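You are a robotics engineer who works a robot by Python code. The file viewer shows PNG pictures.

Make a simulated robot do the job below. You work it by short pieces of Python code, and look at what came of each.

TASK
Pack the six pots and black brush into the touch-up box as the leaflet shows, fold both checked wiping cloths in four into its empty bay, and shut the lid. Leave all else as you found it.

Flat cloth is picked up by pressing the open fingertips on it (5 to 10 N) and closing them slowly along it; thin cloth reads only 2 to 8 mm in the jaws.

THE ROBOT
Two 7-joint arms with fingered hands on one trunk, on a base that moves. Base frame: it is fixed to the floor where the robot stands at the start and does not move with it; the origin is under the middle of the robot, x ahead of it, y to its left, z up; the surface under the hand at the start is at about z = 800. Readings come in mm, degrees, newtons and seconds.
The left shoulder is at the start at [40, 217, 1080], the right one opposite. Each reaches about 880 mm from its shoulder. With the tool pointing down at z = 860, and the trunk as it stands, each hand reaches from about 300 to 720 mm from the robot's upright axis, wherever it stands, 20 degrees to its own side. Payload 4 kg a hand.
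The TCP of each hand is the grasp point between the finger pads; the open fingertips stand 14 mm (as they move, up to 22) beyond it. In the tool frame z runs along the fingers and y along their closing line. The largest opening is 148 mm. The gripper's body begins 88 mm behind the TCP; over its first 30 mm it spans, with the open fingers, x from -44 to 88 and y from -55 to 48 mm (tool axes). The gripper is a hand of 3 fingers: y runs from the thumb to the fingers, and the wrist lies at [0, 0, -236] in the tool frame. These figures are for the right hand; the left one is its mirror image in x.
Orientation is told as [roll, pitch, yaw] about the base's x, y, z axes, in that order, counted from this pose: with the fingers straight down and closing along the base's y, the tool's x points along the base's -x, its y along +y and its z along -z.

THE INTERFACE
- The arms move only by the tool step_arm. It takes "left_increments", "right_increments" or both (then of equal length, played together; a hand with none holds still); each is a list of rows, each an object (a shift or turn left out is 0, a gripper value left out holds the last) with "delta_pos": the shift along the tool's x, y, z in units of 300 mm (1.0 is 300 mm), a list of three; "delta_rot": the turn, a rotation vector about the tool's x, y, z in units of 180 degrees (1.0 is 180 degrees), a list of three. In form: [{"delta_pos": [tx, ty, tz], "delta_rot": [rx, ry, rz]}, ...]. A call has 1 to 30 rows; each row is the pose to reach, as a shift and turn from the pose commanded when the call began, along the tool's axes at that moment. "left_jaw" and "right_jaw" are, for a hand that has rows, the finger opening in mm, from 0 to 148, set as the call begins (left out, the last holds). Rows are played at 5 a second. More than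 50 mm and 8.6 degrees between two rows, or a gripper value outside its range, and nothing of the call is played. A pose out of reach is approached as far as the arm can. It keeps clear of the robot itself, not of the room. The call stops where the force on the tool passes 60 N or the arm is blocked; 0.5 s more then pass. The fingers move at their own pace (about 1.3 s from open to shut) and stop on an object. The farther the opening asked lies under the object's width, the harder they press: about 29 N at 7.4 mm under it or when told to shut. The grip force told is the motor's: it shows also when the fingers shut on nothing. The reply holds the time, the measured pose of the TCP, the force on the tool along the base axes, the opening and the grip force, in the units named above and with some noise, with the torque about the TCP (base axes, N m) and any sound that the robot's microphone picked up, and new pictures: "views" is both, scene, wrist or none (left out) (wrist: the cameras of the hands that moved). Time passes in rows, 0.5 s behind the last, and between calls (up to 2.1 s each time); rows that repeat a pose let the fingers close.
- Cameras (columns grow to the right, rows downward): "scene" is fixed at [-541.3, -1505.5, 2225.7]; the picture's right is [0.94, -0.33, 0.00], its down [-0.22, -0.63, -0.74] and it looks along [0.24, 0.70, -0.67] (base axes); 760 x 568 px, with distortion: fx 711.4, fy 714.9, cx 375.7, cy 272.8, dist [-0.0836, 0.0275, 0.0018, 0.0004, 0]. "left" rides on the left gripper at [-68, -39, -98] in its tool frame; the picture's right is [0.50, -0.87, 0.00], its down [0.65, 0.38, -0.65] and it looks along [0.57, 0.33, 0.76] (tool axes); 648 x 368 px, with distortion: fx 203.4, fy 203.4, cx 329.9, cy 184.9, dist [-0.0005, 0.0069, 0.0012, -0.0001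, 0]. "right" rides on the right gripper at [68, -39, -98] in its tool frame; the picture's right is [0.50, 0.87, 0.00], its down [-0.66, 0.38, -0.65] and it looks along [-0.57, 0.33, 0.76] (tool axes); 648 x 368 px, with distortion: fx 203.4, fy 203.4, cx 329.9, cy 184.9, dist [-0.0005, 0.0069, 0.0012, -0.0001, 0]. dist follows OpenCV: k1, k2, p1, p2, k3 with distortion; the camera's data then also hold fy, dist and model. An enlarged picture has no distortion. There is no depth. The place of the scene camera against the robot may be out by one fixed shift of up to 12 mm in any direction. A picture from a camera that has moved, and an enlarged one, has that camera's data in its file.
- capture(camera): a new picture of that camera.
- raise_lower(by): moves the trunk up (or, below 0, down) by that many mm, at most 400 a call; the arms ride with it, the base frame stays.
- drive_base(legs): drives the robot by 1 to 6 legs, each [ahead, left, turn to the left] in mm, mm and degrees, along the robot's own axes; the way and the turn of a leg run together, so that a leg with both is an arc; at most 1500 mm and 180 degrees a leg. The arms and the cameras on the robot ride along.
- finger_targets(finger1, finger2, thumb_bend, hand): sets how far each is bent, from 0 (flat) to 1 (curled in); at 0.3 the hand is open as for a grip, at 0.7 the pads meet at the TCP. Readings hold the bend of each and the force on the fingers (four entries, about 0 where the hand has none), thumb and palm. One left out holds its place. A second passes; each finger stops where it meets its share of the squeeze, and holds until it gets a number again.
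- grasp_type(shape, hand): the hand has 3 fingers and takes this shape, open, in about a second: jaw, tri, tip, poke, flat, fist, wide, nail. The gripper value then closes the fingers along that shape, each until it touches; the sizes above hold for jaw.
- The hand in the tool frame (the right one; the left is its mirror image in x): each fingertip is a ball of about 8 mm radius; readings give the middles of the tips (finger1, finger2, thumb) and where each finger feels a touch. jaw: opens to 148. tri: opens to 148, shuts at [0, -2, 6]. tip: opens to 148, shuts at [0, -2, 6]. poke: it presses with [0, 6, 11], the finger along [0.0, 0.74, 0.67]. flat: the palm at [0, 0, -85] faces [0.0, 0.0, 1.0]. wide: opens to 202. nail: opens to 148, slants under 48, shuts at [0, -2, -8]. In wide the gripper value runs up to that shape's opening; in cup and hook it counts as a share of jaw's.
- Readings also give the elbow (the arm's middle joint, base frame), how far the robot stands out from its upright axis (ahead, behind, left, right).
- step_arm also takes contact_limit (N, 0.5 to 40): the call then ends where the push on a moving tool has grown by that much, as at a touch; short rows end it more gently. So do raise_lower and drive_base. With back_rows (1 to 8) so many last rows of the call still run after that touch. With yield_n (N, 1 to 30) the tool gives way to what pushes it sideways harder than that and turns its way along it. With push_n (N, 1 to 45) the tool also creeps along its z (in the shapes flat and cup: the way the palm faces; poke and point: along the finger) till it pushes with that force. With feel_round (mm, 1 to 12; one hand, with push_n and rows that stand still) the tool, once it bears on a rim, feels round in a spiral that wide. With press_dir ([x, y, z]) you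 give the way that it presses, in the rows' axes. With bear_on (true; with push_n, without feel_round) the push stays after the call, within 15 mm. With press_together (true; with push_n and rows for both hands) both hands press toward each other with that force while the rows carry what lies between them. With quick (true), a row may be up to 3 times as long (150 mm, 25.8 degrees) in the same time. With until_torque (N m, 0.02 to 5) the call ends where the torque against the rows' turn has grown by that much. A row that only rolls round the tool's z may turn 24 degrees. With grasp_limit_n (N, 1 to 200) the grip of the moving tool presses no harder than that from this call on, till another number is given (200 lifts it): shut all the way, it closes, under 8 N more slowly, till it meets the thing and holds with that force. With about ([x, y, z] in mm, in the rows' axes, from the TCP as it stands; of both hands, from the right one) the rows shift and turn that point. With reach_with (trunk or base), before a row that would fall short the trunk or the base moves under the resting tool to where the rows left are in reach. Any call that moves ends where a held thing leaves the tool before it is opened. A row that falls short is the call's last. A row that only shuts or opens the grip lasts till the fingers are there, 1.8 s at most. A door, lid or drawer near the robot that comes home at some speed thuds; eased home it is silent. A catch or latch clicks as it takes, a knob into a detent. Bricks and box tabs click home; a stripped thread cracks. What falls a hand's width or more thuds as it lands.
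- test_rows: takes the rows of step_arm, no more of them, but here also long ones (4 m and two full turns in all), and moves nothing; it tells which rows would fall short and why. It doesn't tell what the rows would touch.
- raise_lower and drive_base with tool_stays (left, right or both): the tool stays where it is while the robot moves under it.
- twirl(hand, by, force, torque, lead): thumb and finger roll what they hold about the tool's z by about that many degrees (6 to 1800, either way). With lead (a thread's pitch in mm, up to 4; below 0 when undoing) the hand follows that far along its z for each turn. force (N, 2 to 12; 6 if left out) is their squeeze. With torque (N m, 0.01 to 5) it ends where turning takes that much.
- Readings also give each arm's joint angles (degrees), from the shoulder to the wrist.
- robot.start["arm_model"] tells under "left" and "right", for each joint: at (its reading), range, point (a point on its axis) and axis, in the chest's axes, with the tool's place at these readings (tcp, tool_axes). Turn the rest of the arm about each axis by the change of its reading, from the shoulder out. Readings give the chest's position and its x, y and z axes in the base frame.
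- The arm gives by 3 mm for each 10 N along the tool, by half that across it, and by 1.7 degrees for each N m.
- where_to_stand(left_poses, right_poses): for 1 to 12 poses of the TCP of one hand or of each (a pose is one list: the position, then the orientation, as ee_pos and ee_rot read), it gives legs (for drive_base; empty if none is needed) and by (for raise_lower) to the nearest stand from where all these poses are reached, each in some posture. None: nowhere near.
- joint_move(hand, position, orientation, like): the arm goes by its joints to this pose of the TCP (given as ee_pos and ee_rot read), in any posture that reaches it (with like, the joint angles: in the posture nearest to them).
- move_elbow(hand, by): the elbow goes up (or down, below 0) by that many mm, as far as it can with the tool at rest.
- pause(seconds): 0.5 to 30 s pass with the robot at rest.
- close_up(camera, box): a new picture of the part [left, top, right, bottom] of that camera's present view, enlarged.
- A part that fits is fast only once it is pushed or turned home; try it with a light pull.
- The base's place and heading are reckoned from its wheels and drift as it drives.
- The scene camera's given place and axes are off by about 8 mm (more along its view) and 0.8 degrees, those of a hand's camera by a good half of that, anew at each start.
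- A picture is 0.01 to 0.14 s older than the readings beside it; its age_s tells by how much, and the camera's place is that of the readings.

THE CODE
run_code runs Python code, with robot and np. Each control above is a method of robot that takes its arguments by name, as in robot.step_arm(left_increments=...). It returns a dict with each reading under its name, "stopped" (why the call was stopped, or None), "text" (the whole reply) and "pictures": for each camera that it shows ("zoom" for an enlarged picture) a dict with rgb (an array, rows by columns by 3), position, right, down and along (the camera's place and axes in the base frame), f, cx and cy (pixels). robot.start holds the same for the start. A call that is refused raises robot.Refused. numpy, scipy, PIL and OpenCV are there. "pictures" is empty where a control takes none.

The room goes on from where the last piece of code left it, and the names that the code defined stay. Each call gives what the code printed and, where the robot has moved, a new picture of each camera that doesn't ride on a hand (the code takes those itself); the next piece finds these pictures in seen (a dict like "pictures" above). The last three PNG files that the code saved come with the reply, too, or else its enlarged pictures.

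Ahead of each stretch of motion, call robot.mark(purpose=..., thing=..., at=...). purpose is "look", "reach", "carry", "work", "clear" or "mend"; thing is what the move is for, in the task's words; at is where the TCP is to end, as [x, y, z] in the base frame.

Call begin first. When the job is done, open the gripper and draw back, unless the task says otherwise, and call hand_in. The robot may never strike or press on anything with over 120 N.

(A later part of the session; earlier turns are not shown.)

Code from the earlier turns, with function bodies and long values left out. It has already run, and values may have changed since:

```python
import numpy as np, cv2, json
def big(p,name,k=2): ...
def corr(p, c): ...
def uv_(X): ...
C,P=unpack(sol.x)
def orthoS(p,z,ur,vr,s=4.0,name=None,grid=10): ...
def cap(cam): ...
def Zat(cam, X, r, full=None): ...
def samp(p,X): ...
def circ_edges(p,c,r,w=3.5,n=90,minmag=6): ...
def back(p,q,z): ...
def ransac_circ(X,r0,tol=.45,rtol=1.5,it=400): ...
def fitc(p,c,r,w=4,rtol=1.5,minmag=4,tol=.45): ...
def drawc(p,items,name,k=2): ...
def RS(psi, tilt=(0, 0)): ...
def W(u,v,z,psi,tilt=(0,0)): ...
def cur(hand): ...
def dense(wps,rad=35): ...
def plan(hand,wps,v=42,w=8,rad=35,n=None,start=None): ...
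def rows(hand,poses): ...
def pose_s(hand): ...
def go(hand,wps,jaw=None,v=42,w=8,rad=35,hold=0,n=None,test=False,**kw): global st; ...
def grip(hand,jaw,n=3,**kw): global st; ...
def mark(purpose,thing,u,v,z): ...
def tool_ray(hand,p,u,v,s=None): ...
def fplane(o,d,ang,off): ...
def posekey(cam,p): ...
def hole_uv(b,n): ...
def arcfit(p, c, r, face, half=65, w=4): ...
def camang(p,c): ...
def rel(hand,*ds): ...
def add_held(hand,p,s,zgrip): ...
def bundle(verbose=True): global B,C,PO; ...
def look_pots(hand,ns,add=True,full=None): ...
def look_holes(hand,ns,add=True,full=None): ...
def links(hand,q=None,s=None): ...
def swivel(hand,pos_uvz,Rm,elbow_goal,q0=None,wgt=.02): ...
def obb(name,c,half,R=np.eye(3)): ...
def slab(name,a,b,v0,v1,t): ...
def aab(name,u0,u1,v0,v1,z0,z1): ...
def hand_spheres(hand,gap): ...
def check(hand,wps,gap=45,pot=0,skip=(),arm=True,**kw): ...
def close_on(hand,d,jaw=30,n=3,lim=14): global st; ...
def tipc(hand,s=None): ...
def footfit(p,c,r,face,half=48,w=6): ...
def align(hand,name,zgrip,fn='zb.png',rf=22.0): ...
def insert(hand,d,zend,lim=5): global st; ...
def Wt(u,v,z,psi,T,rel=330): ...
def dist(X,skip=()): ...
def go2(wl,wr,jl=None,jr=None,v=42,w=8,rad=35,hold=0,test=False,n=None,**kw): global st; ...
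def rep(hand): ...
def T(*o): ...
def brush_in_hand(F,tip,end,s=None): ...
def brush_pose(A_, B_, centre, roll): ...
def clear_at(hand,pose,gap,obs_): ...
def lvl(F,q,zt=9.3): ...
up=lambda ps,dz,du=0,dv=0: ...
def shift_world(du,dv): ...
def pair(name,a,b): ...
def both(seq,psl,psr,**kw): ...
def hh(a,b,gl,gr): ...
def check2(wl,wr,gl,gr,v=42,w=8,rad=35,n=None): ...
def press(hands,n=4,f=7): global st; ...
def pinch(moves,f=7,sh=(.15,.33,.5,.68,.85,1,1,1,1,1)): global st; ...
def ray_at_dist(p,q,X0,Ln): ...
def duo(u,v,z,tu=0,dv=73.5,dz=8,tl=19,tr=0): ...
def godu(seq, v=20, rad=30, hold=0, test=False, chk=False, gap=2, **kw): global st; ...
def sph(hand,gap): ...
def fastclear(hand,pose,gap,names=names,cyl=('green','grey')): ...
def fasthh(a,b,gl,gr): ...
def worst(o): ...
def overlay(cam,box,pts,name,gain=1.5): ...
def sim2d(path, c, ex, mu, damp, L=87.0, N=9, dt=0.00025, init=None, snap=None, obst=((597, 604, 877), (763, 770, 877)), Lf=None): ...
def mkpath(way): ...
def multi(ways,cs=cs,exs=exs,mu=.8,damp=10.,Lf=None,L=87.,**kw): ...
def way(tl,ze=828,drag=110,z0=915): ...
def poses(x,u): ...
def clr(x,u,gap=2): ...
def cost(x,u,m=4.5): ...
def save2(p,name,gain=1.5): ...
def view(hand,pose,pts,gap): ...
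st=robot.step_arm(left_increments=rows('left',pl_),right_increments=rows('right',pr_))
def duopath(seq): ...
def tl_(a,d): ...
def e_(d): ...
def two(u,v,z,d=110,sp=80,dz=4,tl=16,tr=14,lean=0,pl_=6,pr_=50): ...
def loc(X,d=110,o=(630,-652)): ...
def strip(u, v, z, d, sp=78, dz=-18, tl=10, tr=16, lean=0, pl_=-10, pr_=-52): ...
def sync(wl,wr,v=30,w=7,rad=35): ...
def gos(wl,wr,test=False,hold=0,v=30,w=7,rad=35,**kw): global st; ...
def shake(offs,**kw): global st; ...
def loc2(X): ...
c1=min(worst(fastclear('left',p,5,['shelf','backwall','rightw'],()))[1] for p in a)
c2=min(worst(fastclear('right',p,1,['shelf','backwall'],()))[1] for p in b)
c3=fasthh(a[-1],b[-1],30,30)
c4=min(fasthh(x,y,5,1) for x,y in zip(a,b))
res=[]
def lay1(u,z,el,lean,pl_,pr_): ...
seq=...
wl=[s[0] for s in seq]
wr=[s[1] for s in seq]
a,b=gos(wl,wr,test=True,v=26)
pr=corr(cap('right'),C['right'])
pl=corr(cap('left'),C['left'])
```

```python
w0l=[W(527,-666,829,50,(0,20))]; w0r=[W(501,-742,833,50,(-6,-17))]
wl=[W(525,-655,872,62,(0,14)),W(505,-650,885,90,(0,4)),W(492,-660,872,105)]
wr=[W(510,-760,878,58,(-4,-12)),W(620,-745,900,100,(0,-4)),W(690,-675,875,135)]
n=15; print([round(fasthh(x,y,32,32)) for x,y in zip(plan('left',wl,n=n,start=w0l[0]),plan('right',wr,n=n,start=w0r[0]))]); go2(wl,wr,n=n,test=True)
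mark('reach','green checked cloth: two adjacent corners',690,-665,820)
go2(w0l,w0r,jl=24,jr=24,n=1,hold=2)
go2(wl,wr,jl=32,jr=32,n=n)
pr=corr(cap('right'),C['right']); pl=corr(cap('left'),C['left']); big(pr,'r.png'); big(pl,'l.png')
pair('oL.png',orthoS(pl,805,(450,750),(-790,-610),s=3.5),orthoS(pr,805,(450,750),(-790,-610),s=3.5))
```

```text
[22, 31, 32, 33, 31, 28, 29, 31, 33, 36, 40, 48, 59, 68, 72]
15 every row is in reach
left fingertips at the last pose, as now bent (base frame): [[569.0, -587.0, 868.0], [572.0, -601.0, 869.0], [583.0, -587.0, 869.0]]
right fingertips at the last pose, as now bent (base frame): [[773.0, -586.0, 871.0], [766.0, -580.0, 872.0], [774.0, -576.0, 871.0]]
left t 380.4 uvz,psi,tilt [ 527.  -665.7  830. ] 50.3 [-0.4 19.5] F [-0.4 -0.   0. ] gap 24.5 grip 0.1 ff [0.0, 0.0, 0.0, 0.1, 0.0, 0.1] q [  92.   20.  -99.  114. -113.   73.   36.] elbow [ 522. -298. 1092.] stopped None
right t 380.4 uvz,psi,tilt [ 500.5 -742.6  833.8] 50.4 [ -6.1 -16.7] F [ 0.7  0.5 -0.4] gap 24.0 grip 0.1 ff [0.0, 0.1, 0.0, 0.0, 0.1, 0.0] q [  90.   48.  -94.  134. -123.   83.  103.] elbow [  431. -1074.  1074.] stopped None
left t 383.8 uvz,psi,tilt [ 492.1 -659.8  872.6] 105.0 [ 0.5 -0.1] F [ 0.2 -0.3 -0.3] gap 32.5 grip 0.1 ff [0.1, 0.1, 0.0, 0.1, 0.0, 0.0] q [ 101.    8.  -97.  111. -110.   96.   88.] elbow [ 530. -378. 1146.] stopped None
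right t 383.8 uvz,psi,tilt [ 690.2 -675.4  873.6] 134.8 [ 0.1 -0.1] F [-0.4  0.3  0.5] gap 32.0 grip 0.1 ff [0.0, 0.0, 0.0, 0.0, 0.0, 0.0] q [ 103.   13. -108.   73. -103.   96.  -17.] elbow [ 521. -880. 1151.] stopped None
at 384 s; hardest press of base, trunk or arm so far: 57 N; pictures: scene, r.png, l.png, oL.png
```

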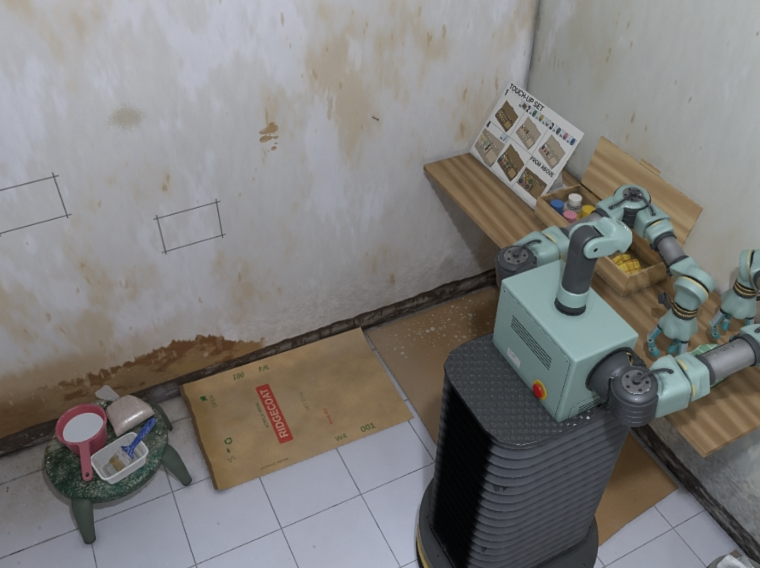

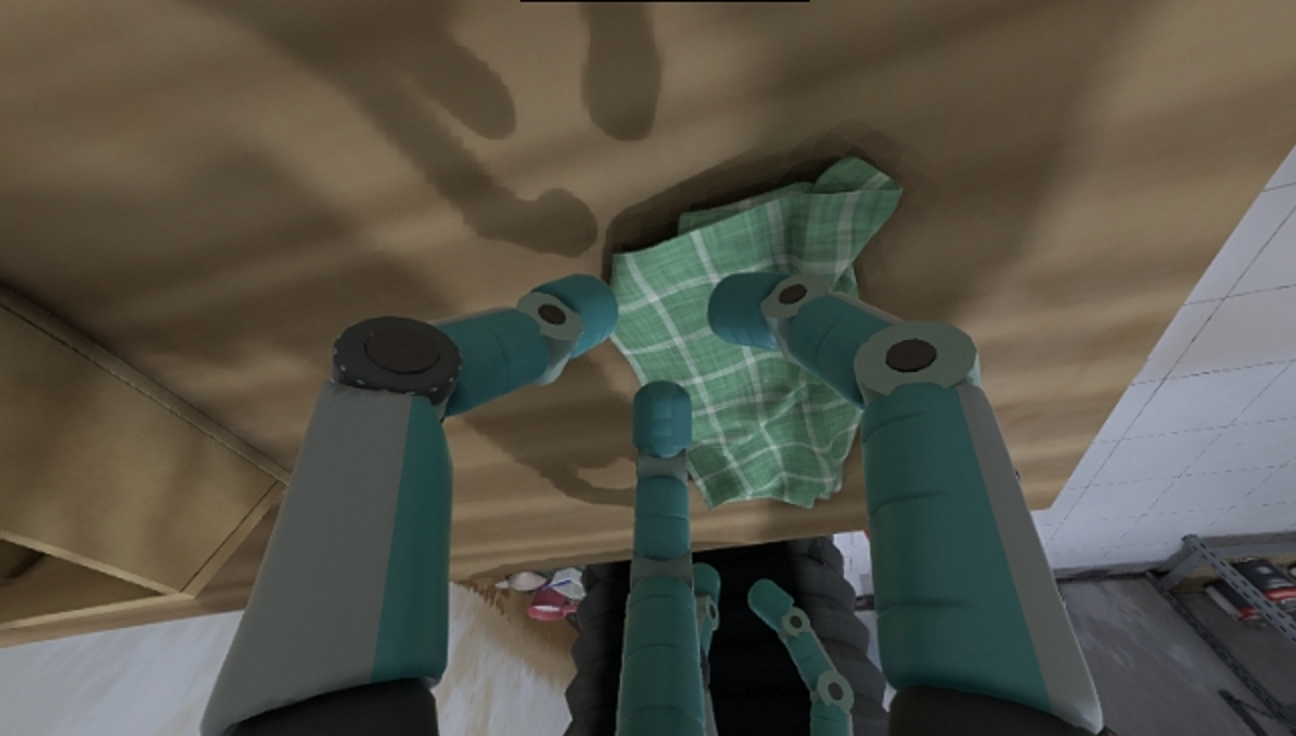

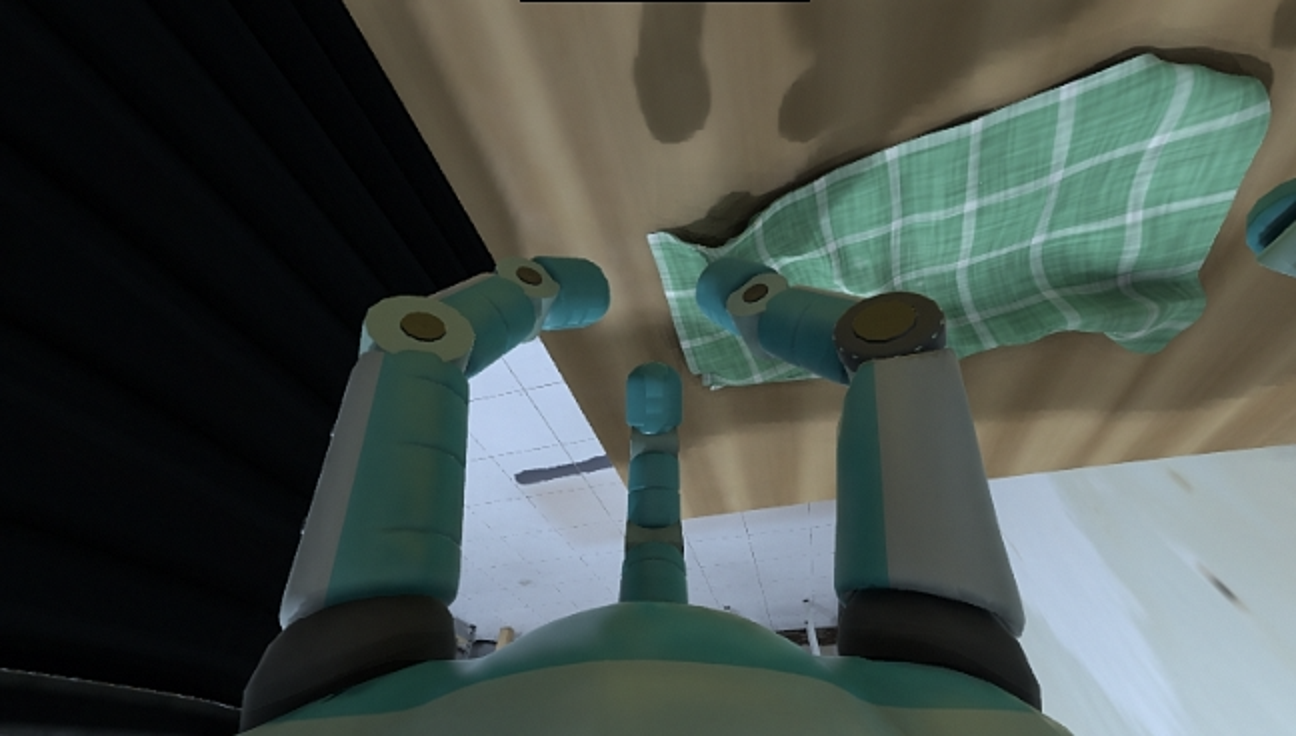

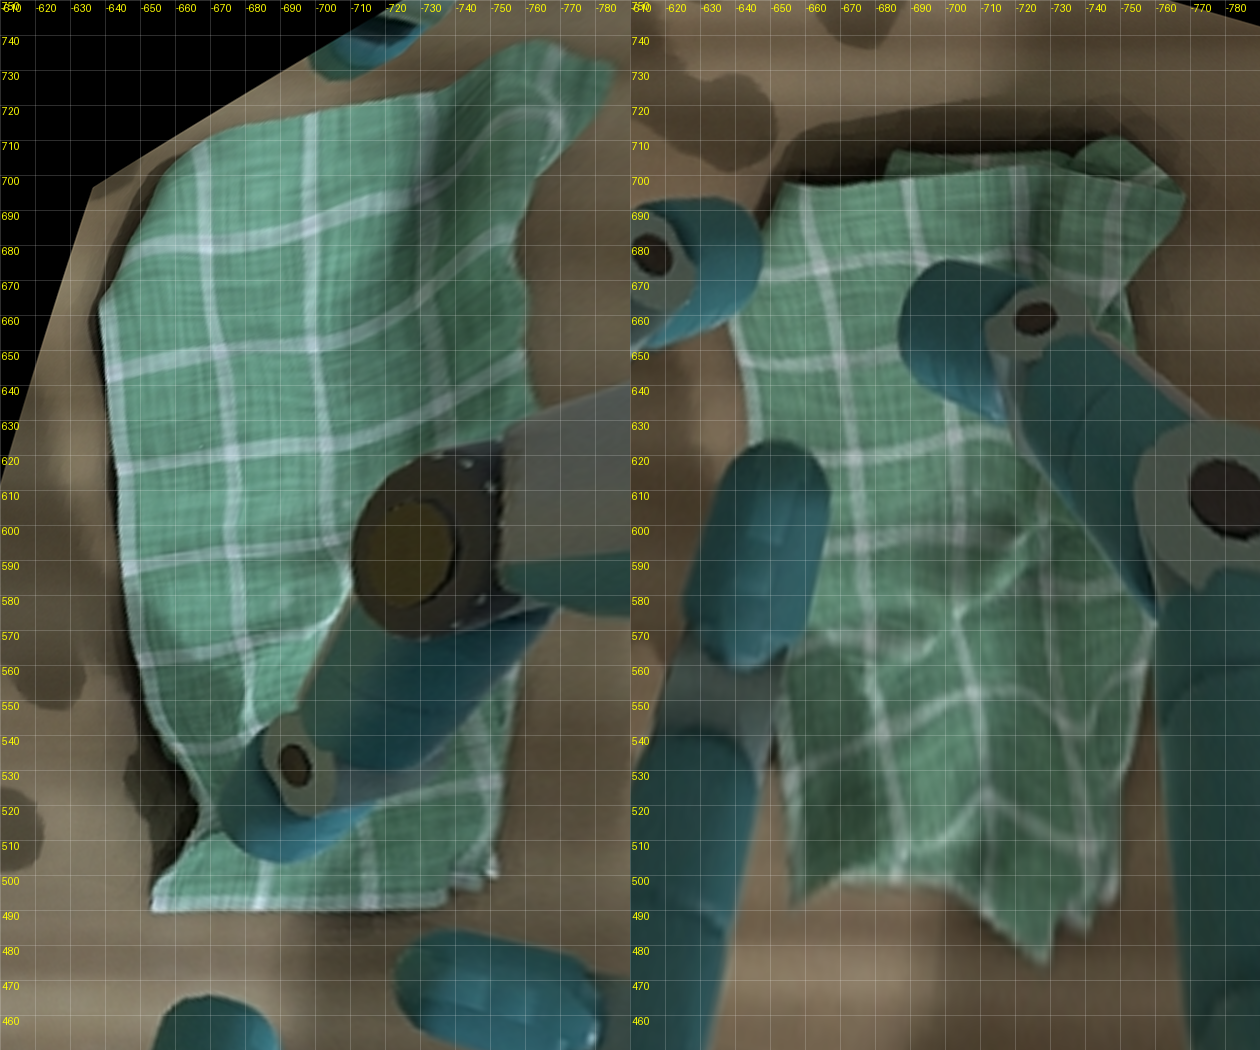

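```python
zr=overlay('right',[280,70,460,190],[],'zr.png',2.0); zl=overlay('left',[305,85,415,205],[],'zl.png',1.6); zl2=overlay('left',[530,10,648,110],[],'zl2.png',1.6)
for nme,a,b in [('fold a',(1147,55),(603,305)),('fold b',(1266,85),(614,255)),('IT',(648,235),(711,508))]:
    print(nme,T((pl,a),(pr,b)))
```

```text
fold a (array([ 671.1, -640.1,  797.3]), [1.3, 1.3])
fold b (array([ 699.1, -656.3,  809.8]), [1.0, 1.0])
IT (array([ 489.3, -656.2,  801.9]), [1.4, 1.4])
at 384 s; hardest press of base, trunk or arm so far: 57 N; pictures: zr.png, zl.png, zl2.png
```

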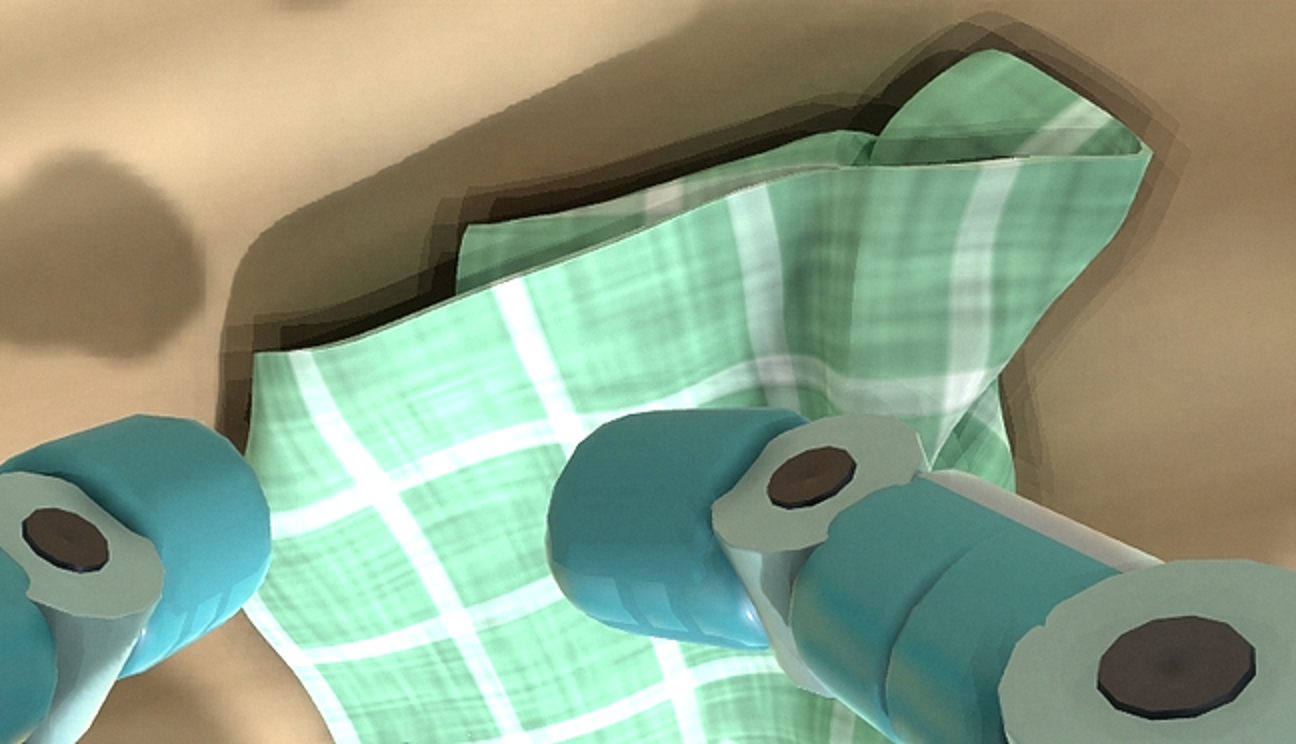

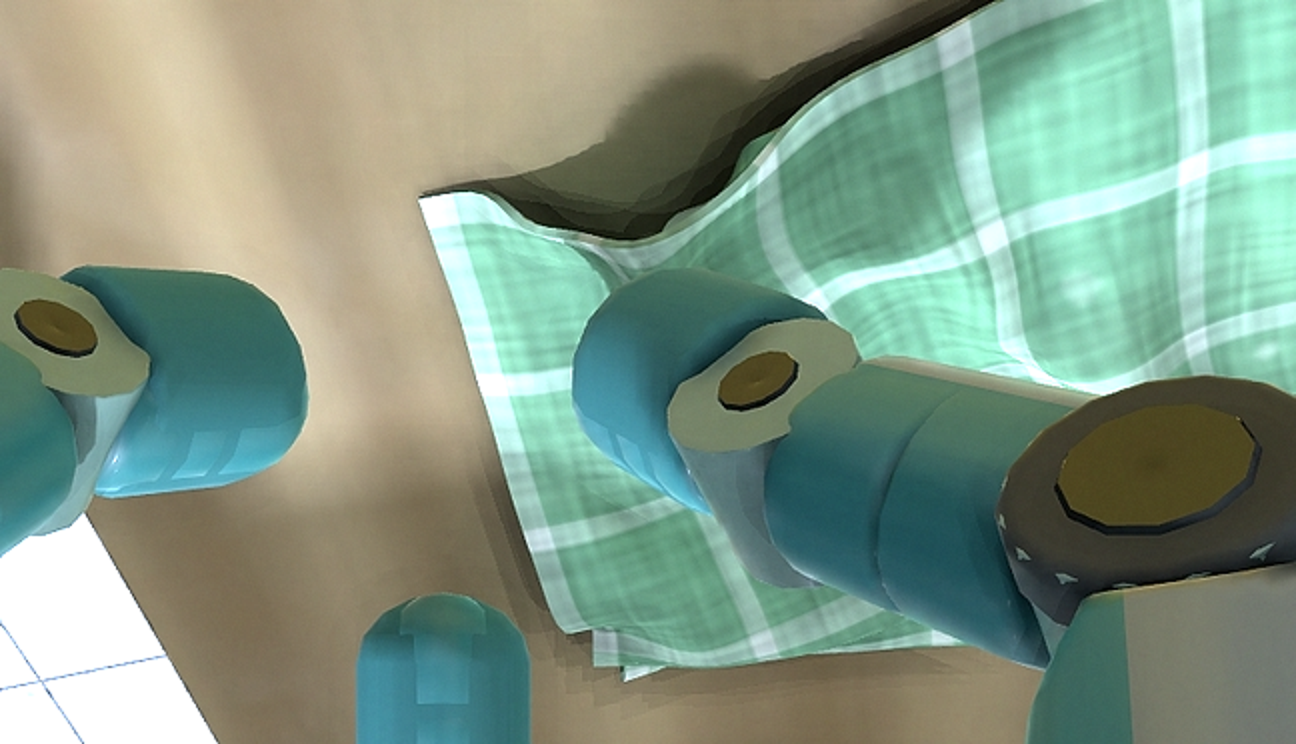

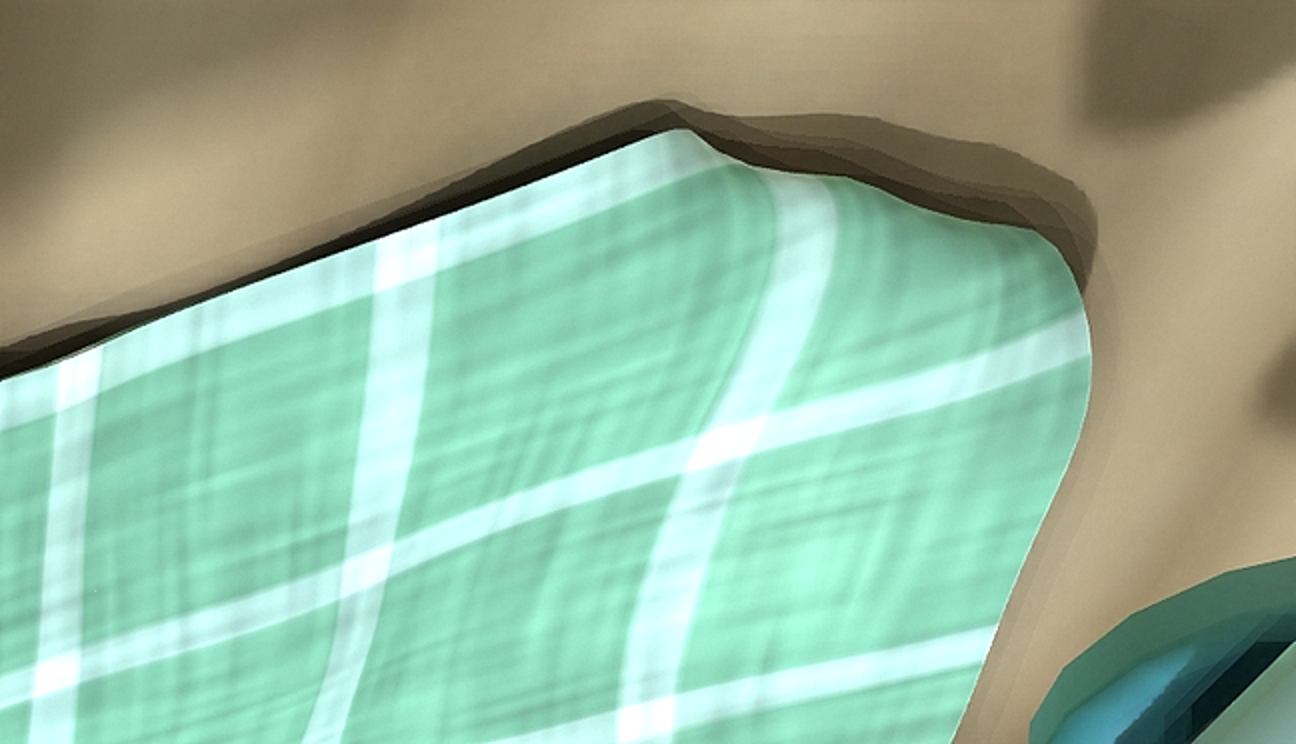

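```python
wl=[W(498,-667,850,105),W(499,-667.5,828,105)]; wr=[W(660,-657,858,160),W(649,-651,828,165)]
print(fasthh(wl[-1],wr[-1],30,30)); go2(wl,wr,test=True,n=7)
mark('mend','green checked cloth: open its tucked corner',649,-651,818)
go2(wl,wr,jl=29,jr=29,n=7)
pr=corr(cap('right'),C['right']); pl=corr(cap('left'),C['left'])
for hnd in ('left','right'):
    p,R=cur(hnd); print(hnd,[uv_(p+R@t).round(1) for t in np.array(st[hnd+'_fingertips'])])
pair('oL.png',orthoS(pl,803,(465,555),(-710,-630),s=7),orthoS(pr,804,(620,710),(-700,-620),s=7))
zr=overlay('right',[250,30,450,200],[],'zr.png',1.8); zl=overlay('left',[270,90,430,210],[],'zl.png',1.6)
```

```text
25.919062183869094
7 every row is in reach
left fingertips at the last pose, as now bent (base frame): [[562.0, -584.0, 823.0], [577.0, -622.0, 823.0], [602.0, -589.0, 823.0]]
right fingertips at the last pose, as now bent (base frame): [[747.0, -577.0, 823.0], [706.0, -571.0, 823.0], [731.0, -538.0, 823.0]]
left t 385.7 uvz,psi,tilt [ 499.  -667.8  828.2] 104.8 [-0.1  0.2] F [-0.4 -0.8  0.2] gap 29.0 grip 0.1 ff [0.0, 0.0, 0.0, 0.0, 0.0, 0.1] q [  97.    6. -100.  109. -115.   93.   90.] elbow [ 532. -384. 1118.] stopped None
right t 385.7 uvz,psi,tilt [ 648.7 -650.3  830.3] 165.1 [-0.2  0.1] F [-0.  -0.8 -0.4] gap 28.4 grip 0.1 ff [0.1, 0.0, 0.0, 0.0, 0.1, 0.0] q [ 100.   13. -109.   84. -105.   89.  -33.] elbow [ 523. -880. 1131.] stopped None
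left [array([ 483.7, -652.6,  821.9]), array([ 493.3, -688.8,  822.6]), array([ 519.6, -661.8,  821.7])]
right [array([ 663.6, -665.2,  824.6]), array([ 627.4, -655.5,  824.4]), array([ 655.4, -627.6,  824.4])]
at 386 s; hardest press of base, trunk or arm so far: 57 N; pictures: scene, oL.png, zr.png, zl.png
```

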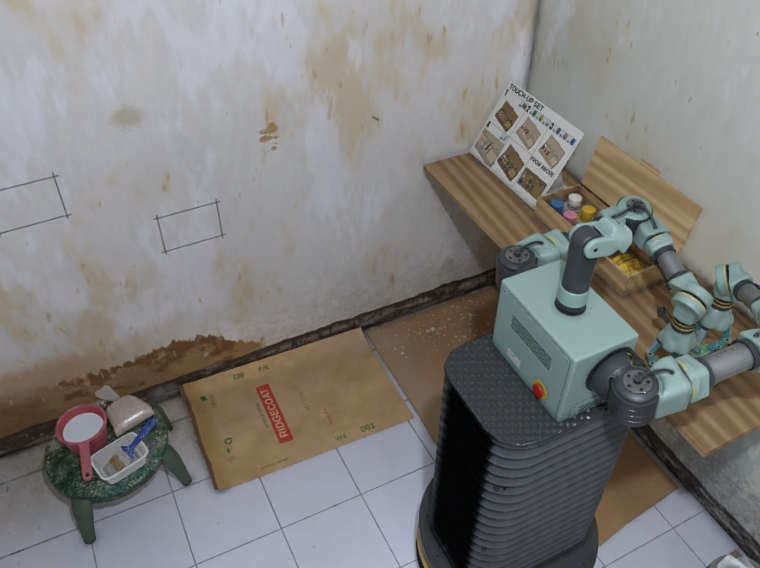

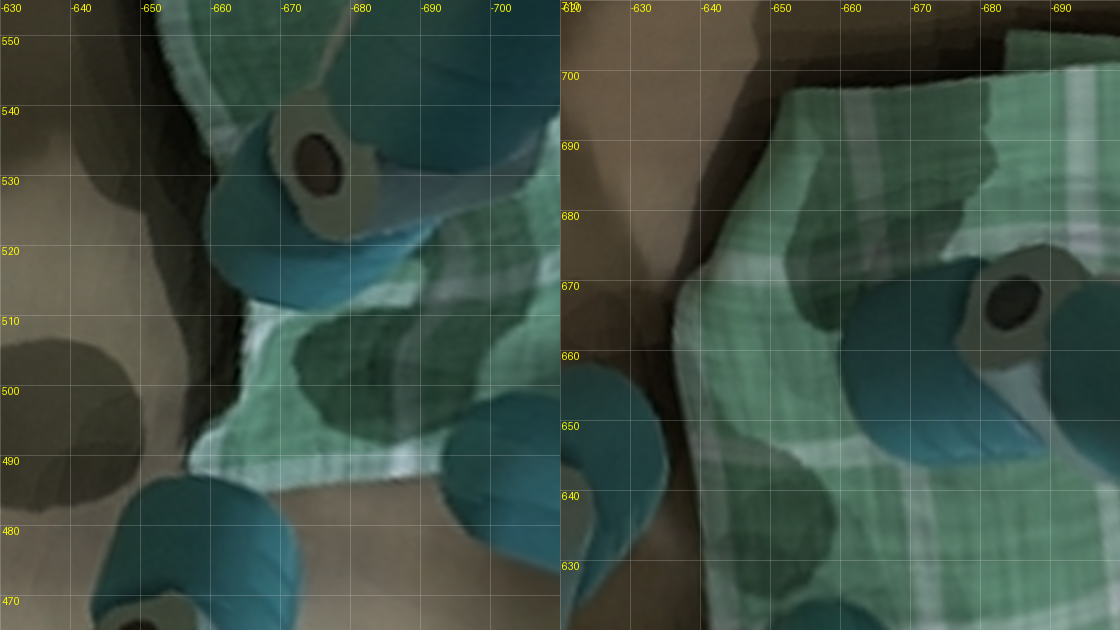

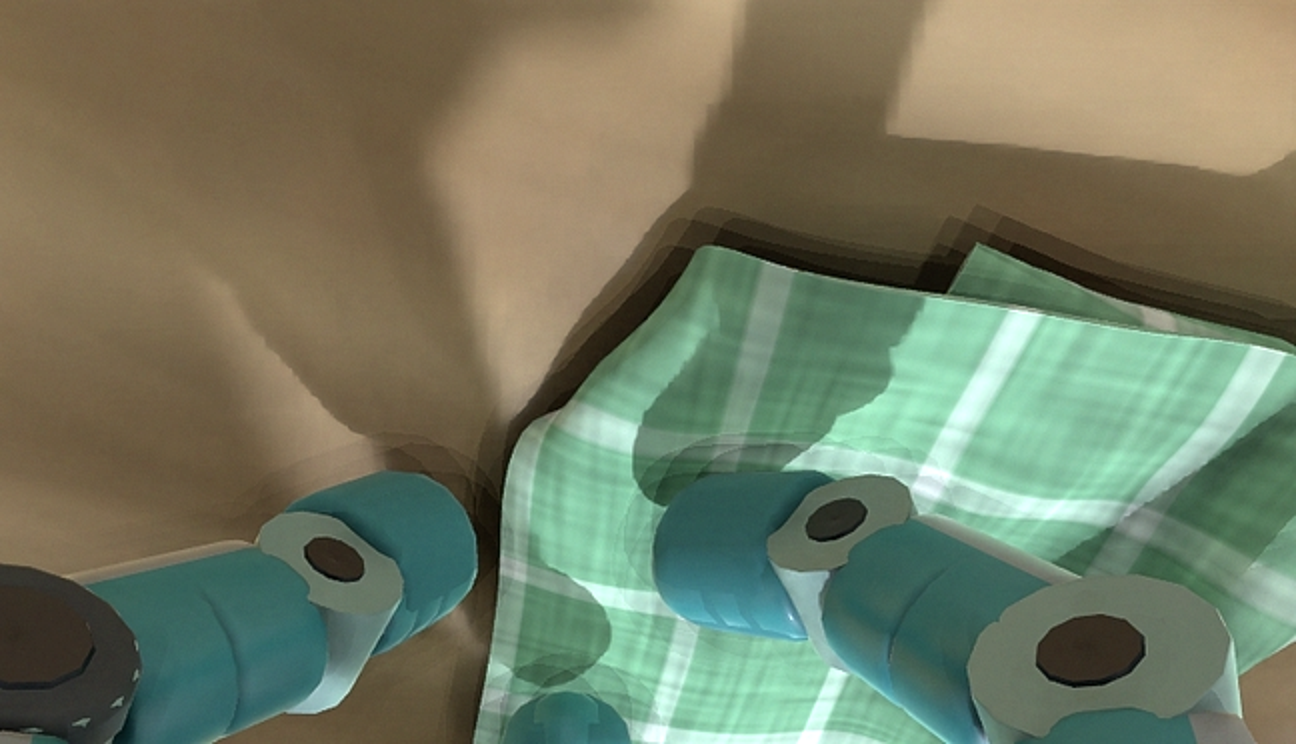

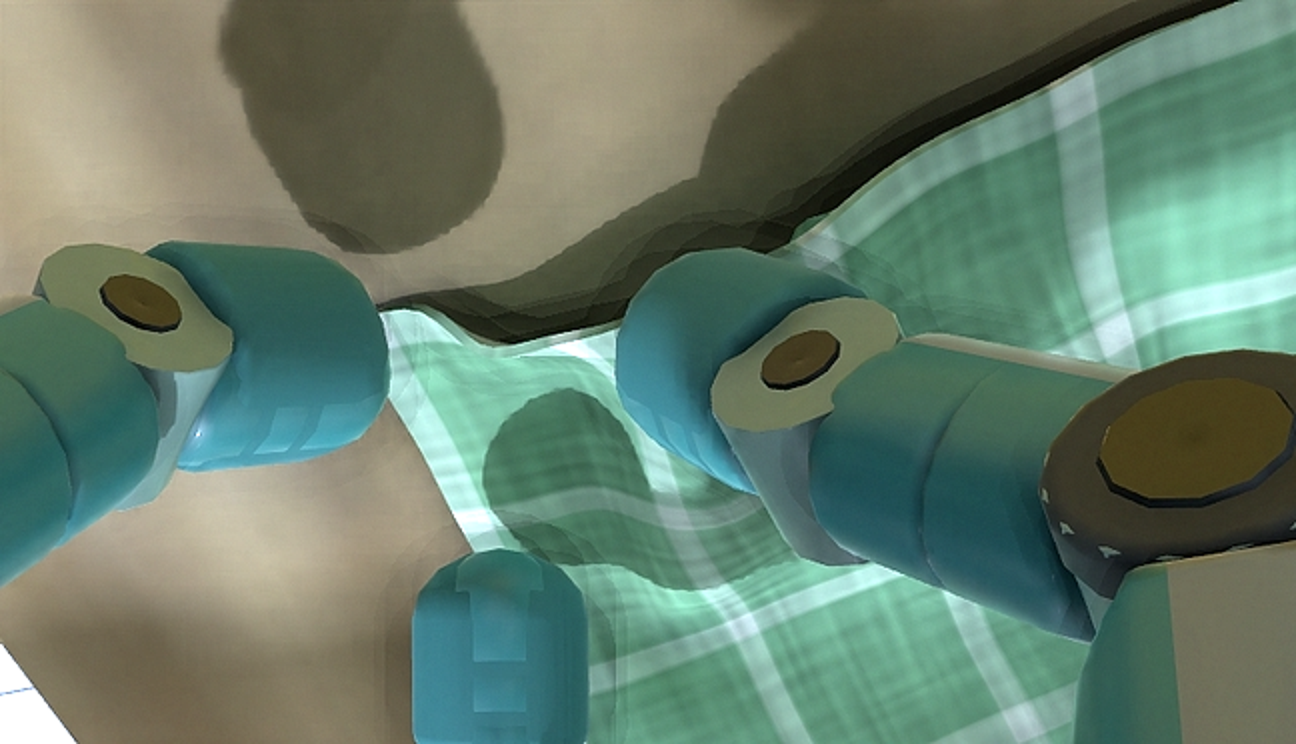

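```python
go('right',[W(648,-649.5,819,165)],n=2)
press(['right'],n=3,f=6)
pinch({'right':(-1.5,-6,0)},f=6,sh=(.2,.45,.7,.9,1,1,1,1))
go('right',[W(648,-660,872,165,(-8,-12))],v=22)
pr=corr(cap('right'),C['right']); pl=corr(cap('left'),C['left'])
zr=overlay('right',[230,10,450,200],[],'zr.png',1.8); zl=overlay('left',[300,90,480,210],[],'zl.png',1.7); zl2=overlay('left',[480,60,648,260],[],'zl2.png',1.6)
```

```text
right t 386.6 uvz,psi,tilt [ 648.9 -650.   817.2] 165.0 [ 0.2 -0.1] F [ 1.3  0.7 -0.6] gap 28.4 grip 0.1 ff [0.0, 0.1, 0.0, 0.0, 0.1, 0.0] q [  98.   13. -109.   84. -105.   88.  -33.] elbow [ 524. -882. 1122.] stopped None
right t 387.8 uvz,psi,tilt [ 649.7 -650.8  814.9] 164.9 [ 0.2 -0.1] F [ 0.1 -1.4  6.1] gap 30.0 grip 0.1 ff [0.0, 0.0, 0.0, 0.0, 0.1, 0.1] q [  98.   12. -109.   84. -105.   88.  -33.] elbow [ 525. -881. 1123.] stopped None
right t 390.0 uvz,psi,tilt [ 648.1 -655.1  816. ] 165.1 [ 0.1 -0.4] F [0.8 0.5 5.4] gap 0.0 grip 7.5 ff [0.0, 0.1, 0.1, 0.0, 0.0, 0.0] q [  98.   14. -109.   85. -105.   88.  -33.] elbow [ 522. -883. 1125.] stopped None
   tips [[5.1, 1.7, 5.5], [-9.6, 4.9, 5.9], [-0.1, -6.8, 7.0]]
right t 391.5 uvz,psi,tilt [ 646.4 -661.3  870.5] 164.8 [ -7.7 -11.6] F [-0.5  0.3  0.5] gap 0.0 grip 7.3 ff [0.0, 0.0, 0.0, 0.0, 0.0, 0.1] q [ 101.   24. -102.   98. -108.   80.  -25.] elbow [ 503. -953. 1137.] stopped None
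at 393 s; hardest press of base, trunk or arm so far: 57 N; pictures: scene, zr.png, zl.png, zl2.png
```

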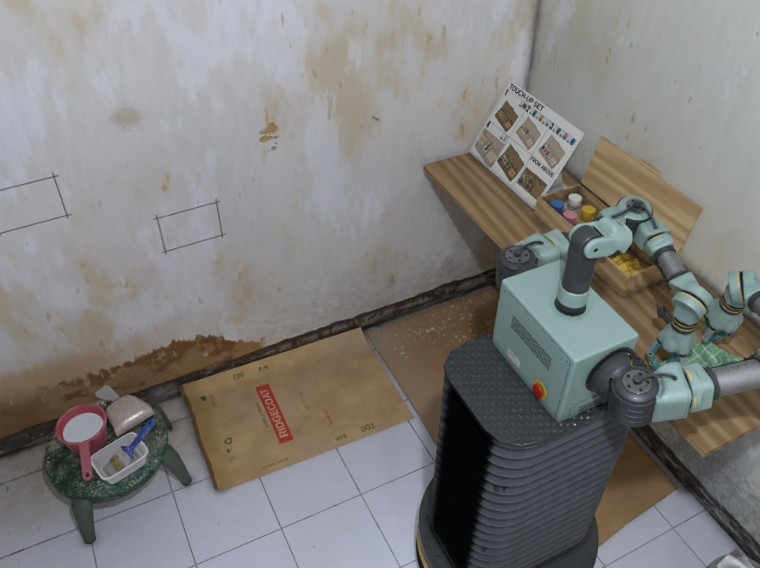

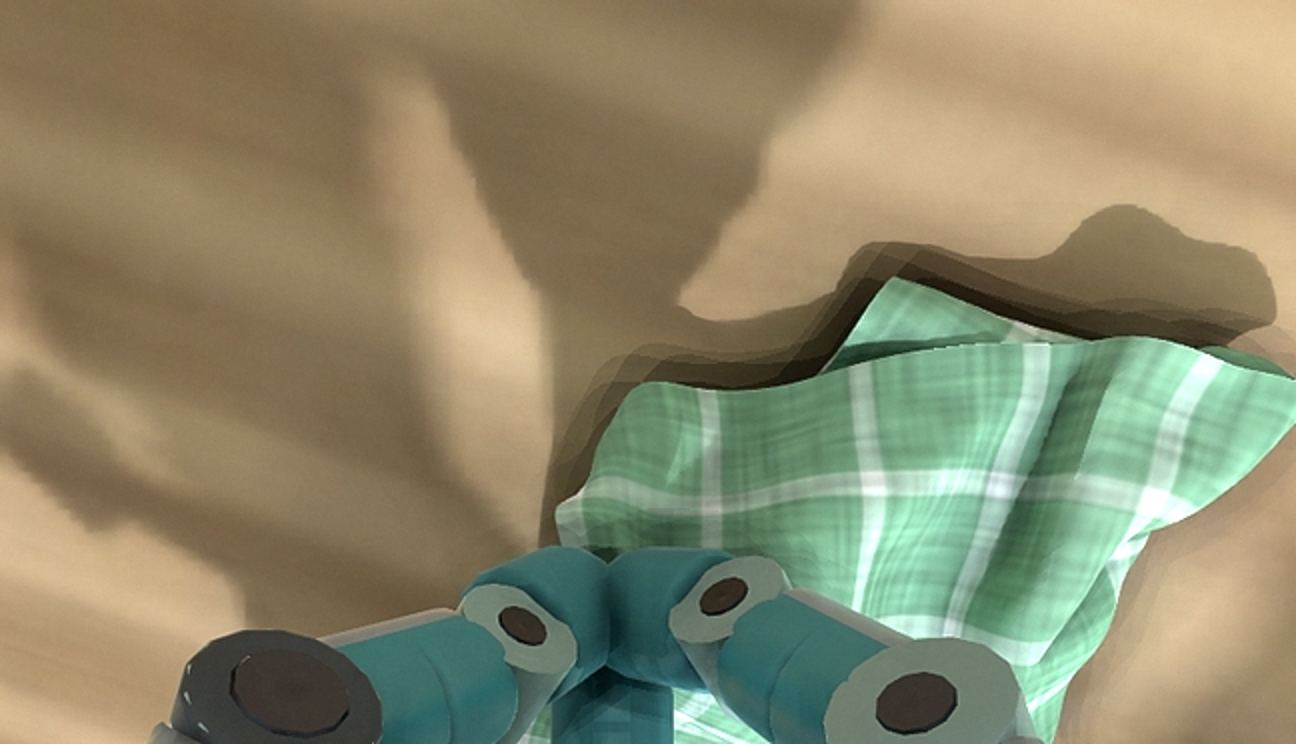

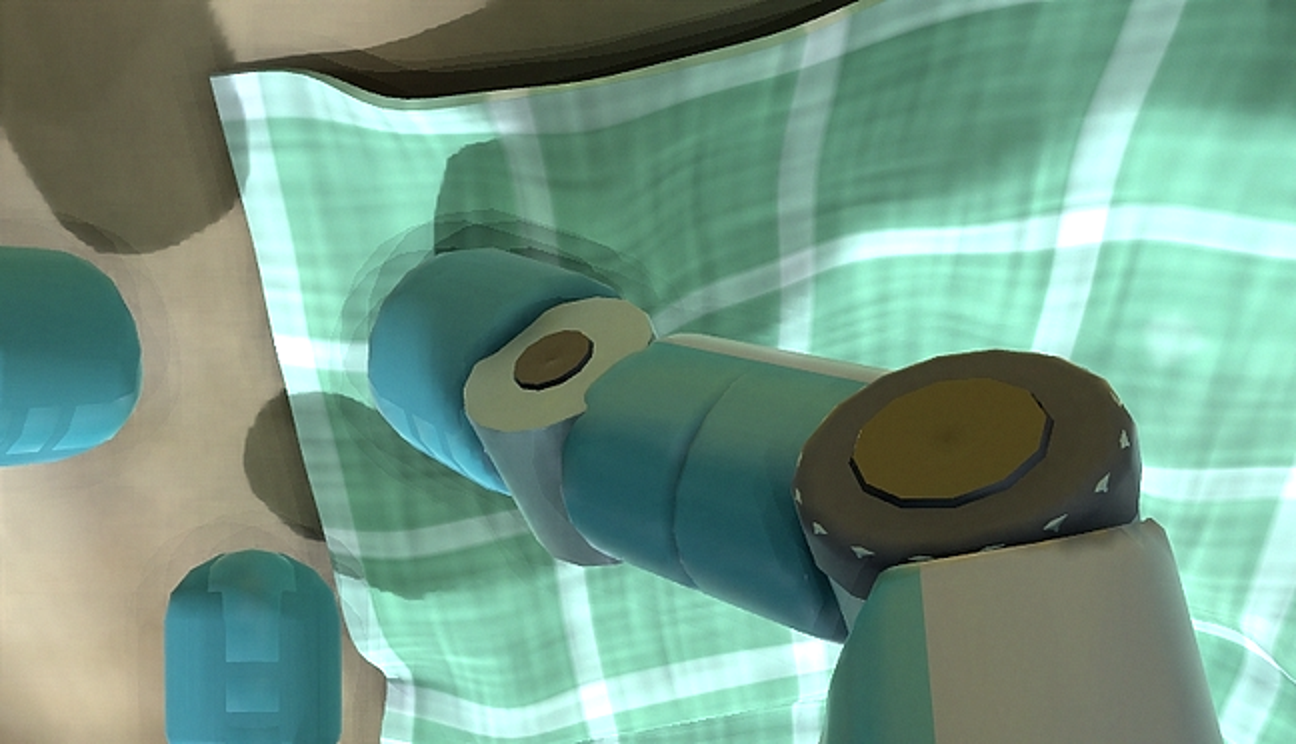

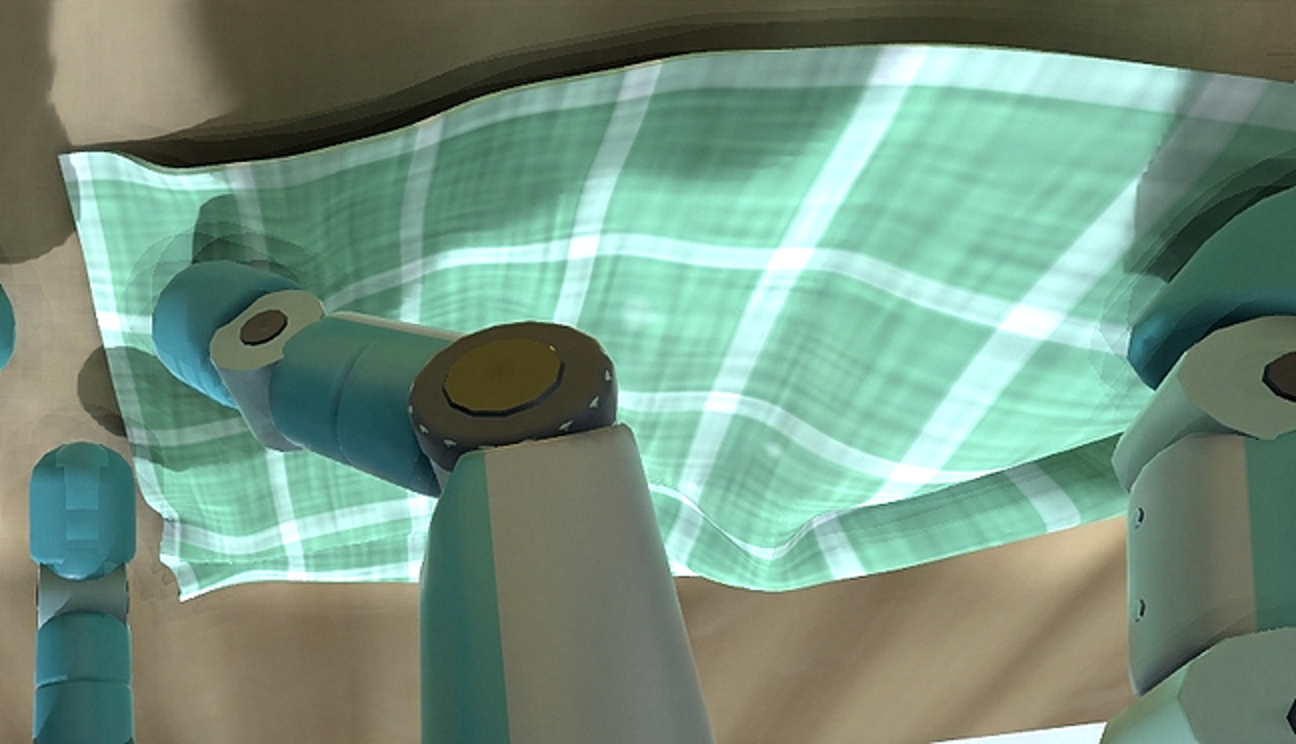

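```python
zs=overlay('scene',[680,315,750,375],[],'zs.png',1.3); save2(pl,'l.png',1.3); save2(pr,'r.png',1.5)
```

```text
at 395 s; hardest press of base, trunk or arm so far: 57 N; pictures: zs.png, l.png, r.png
```

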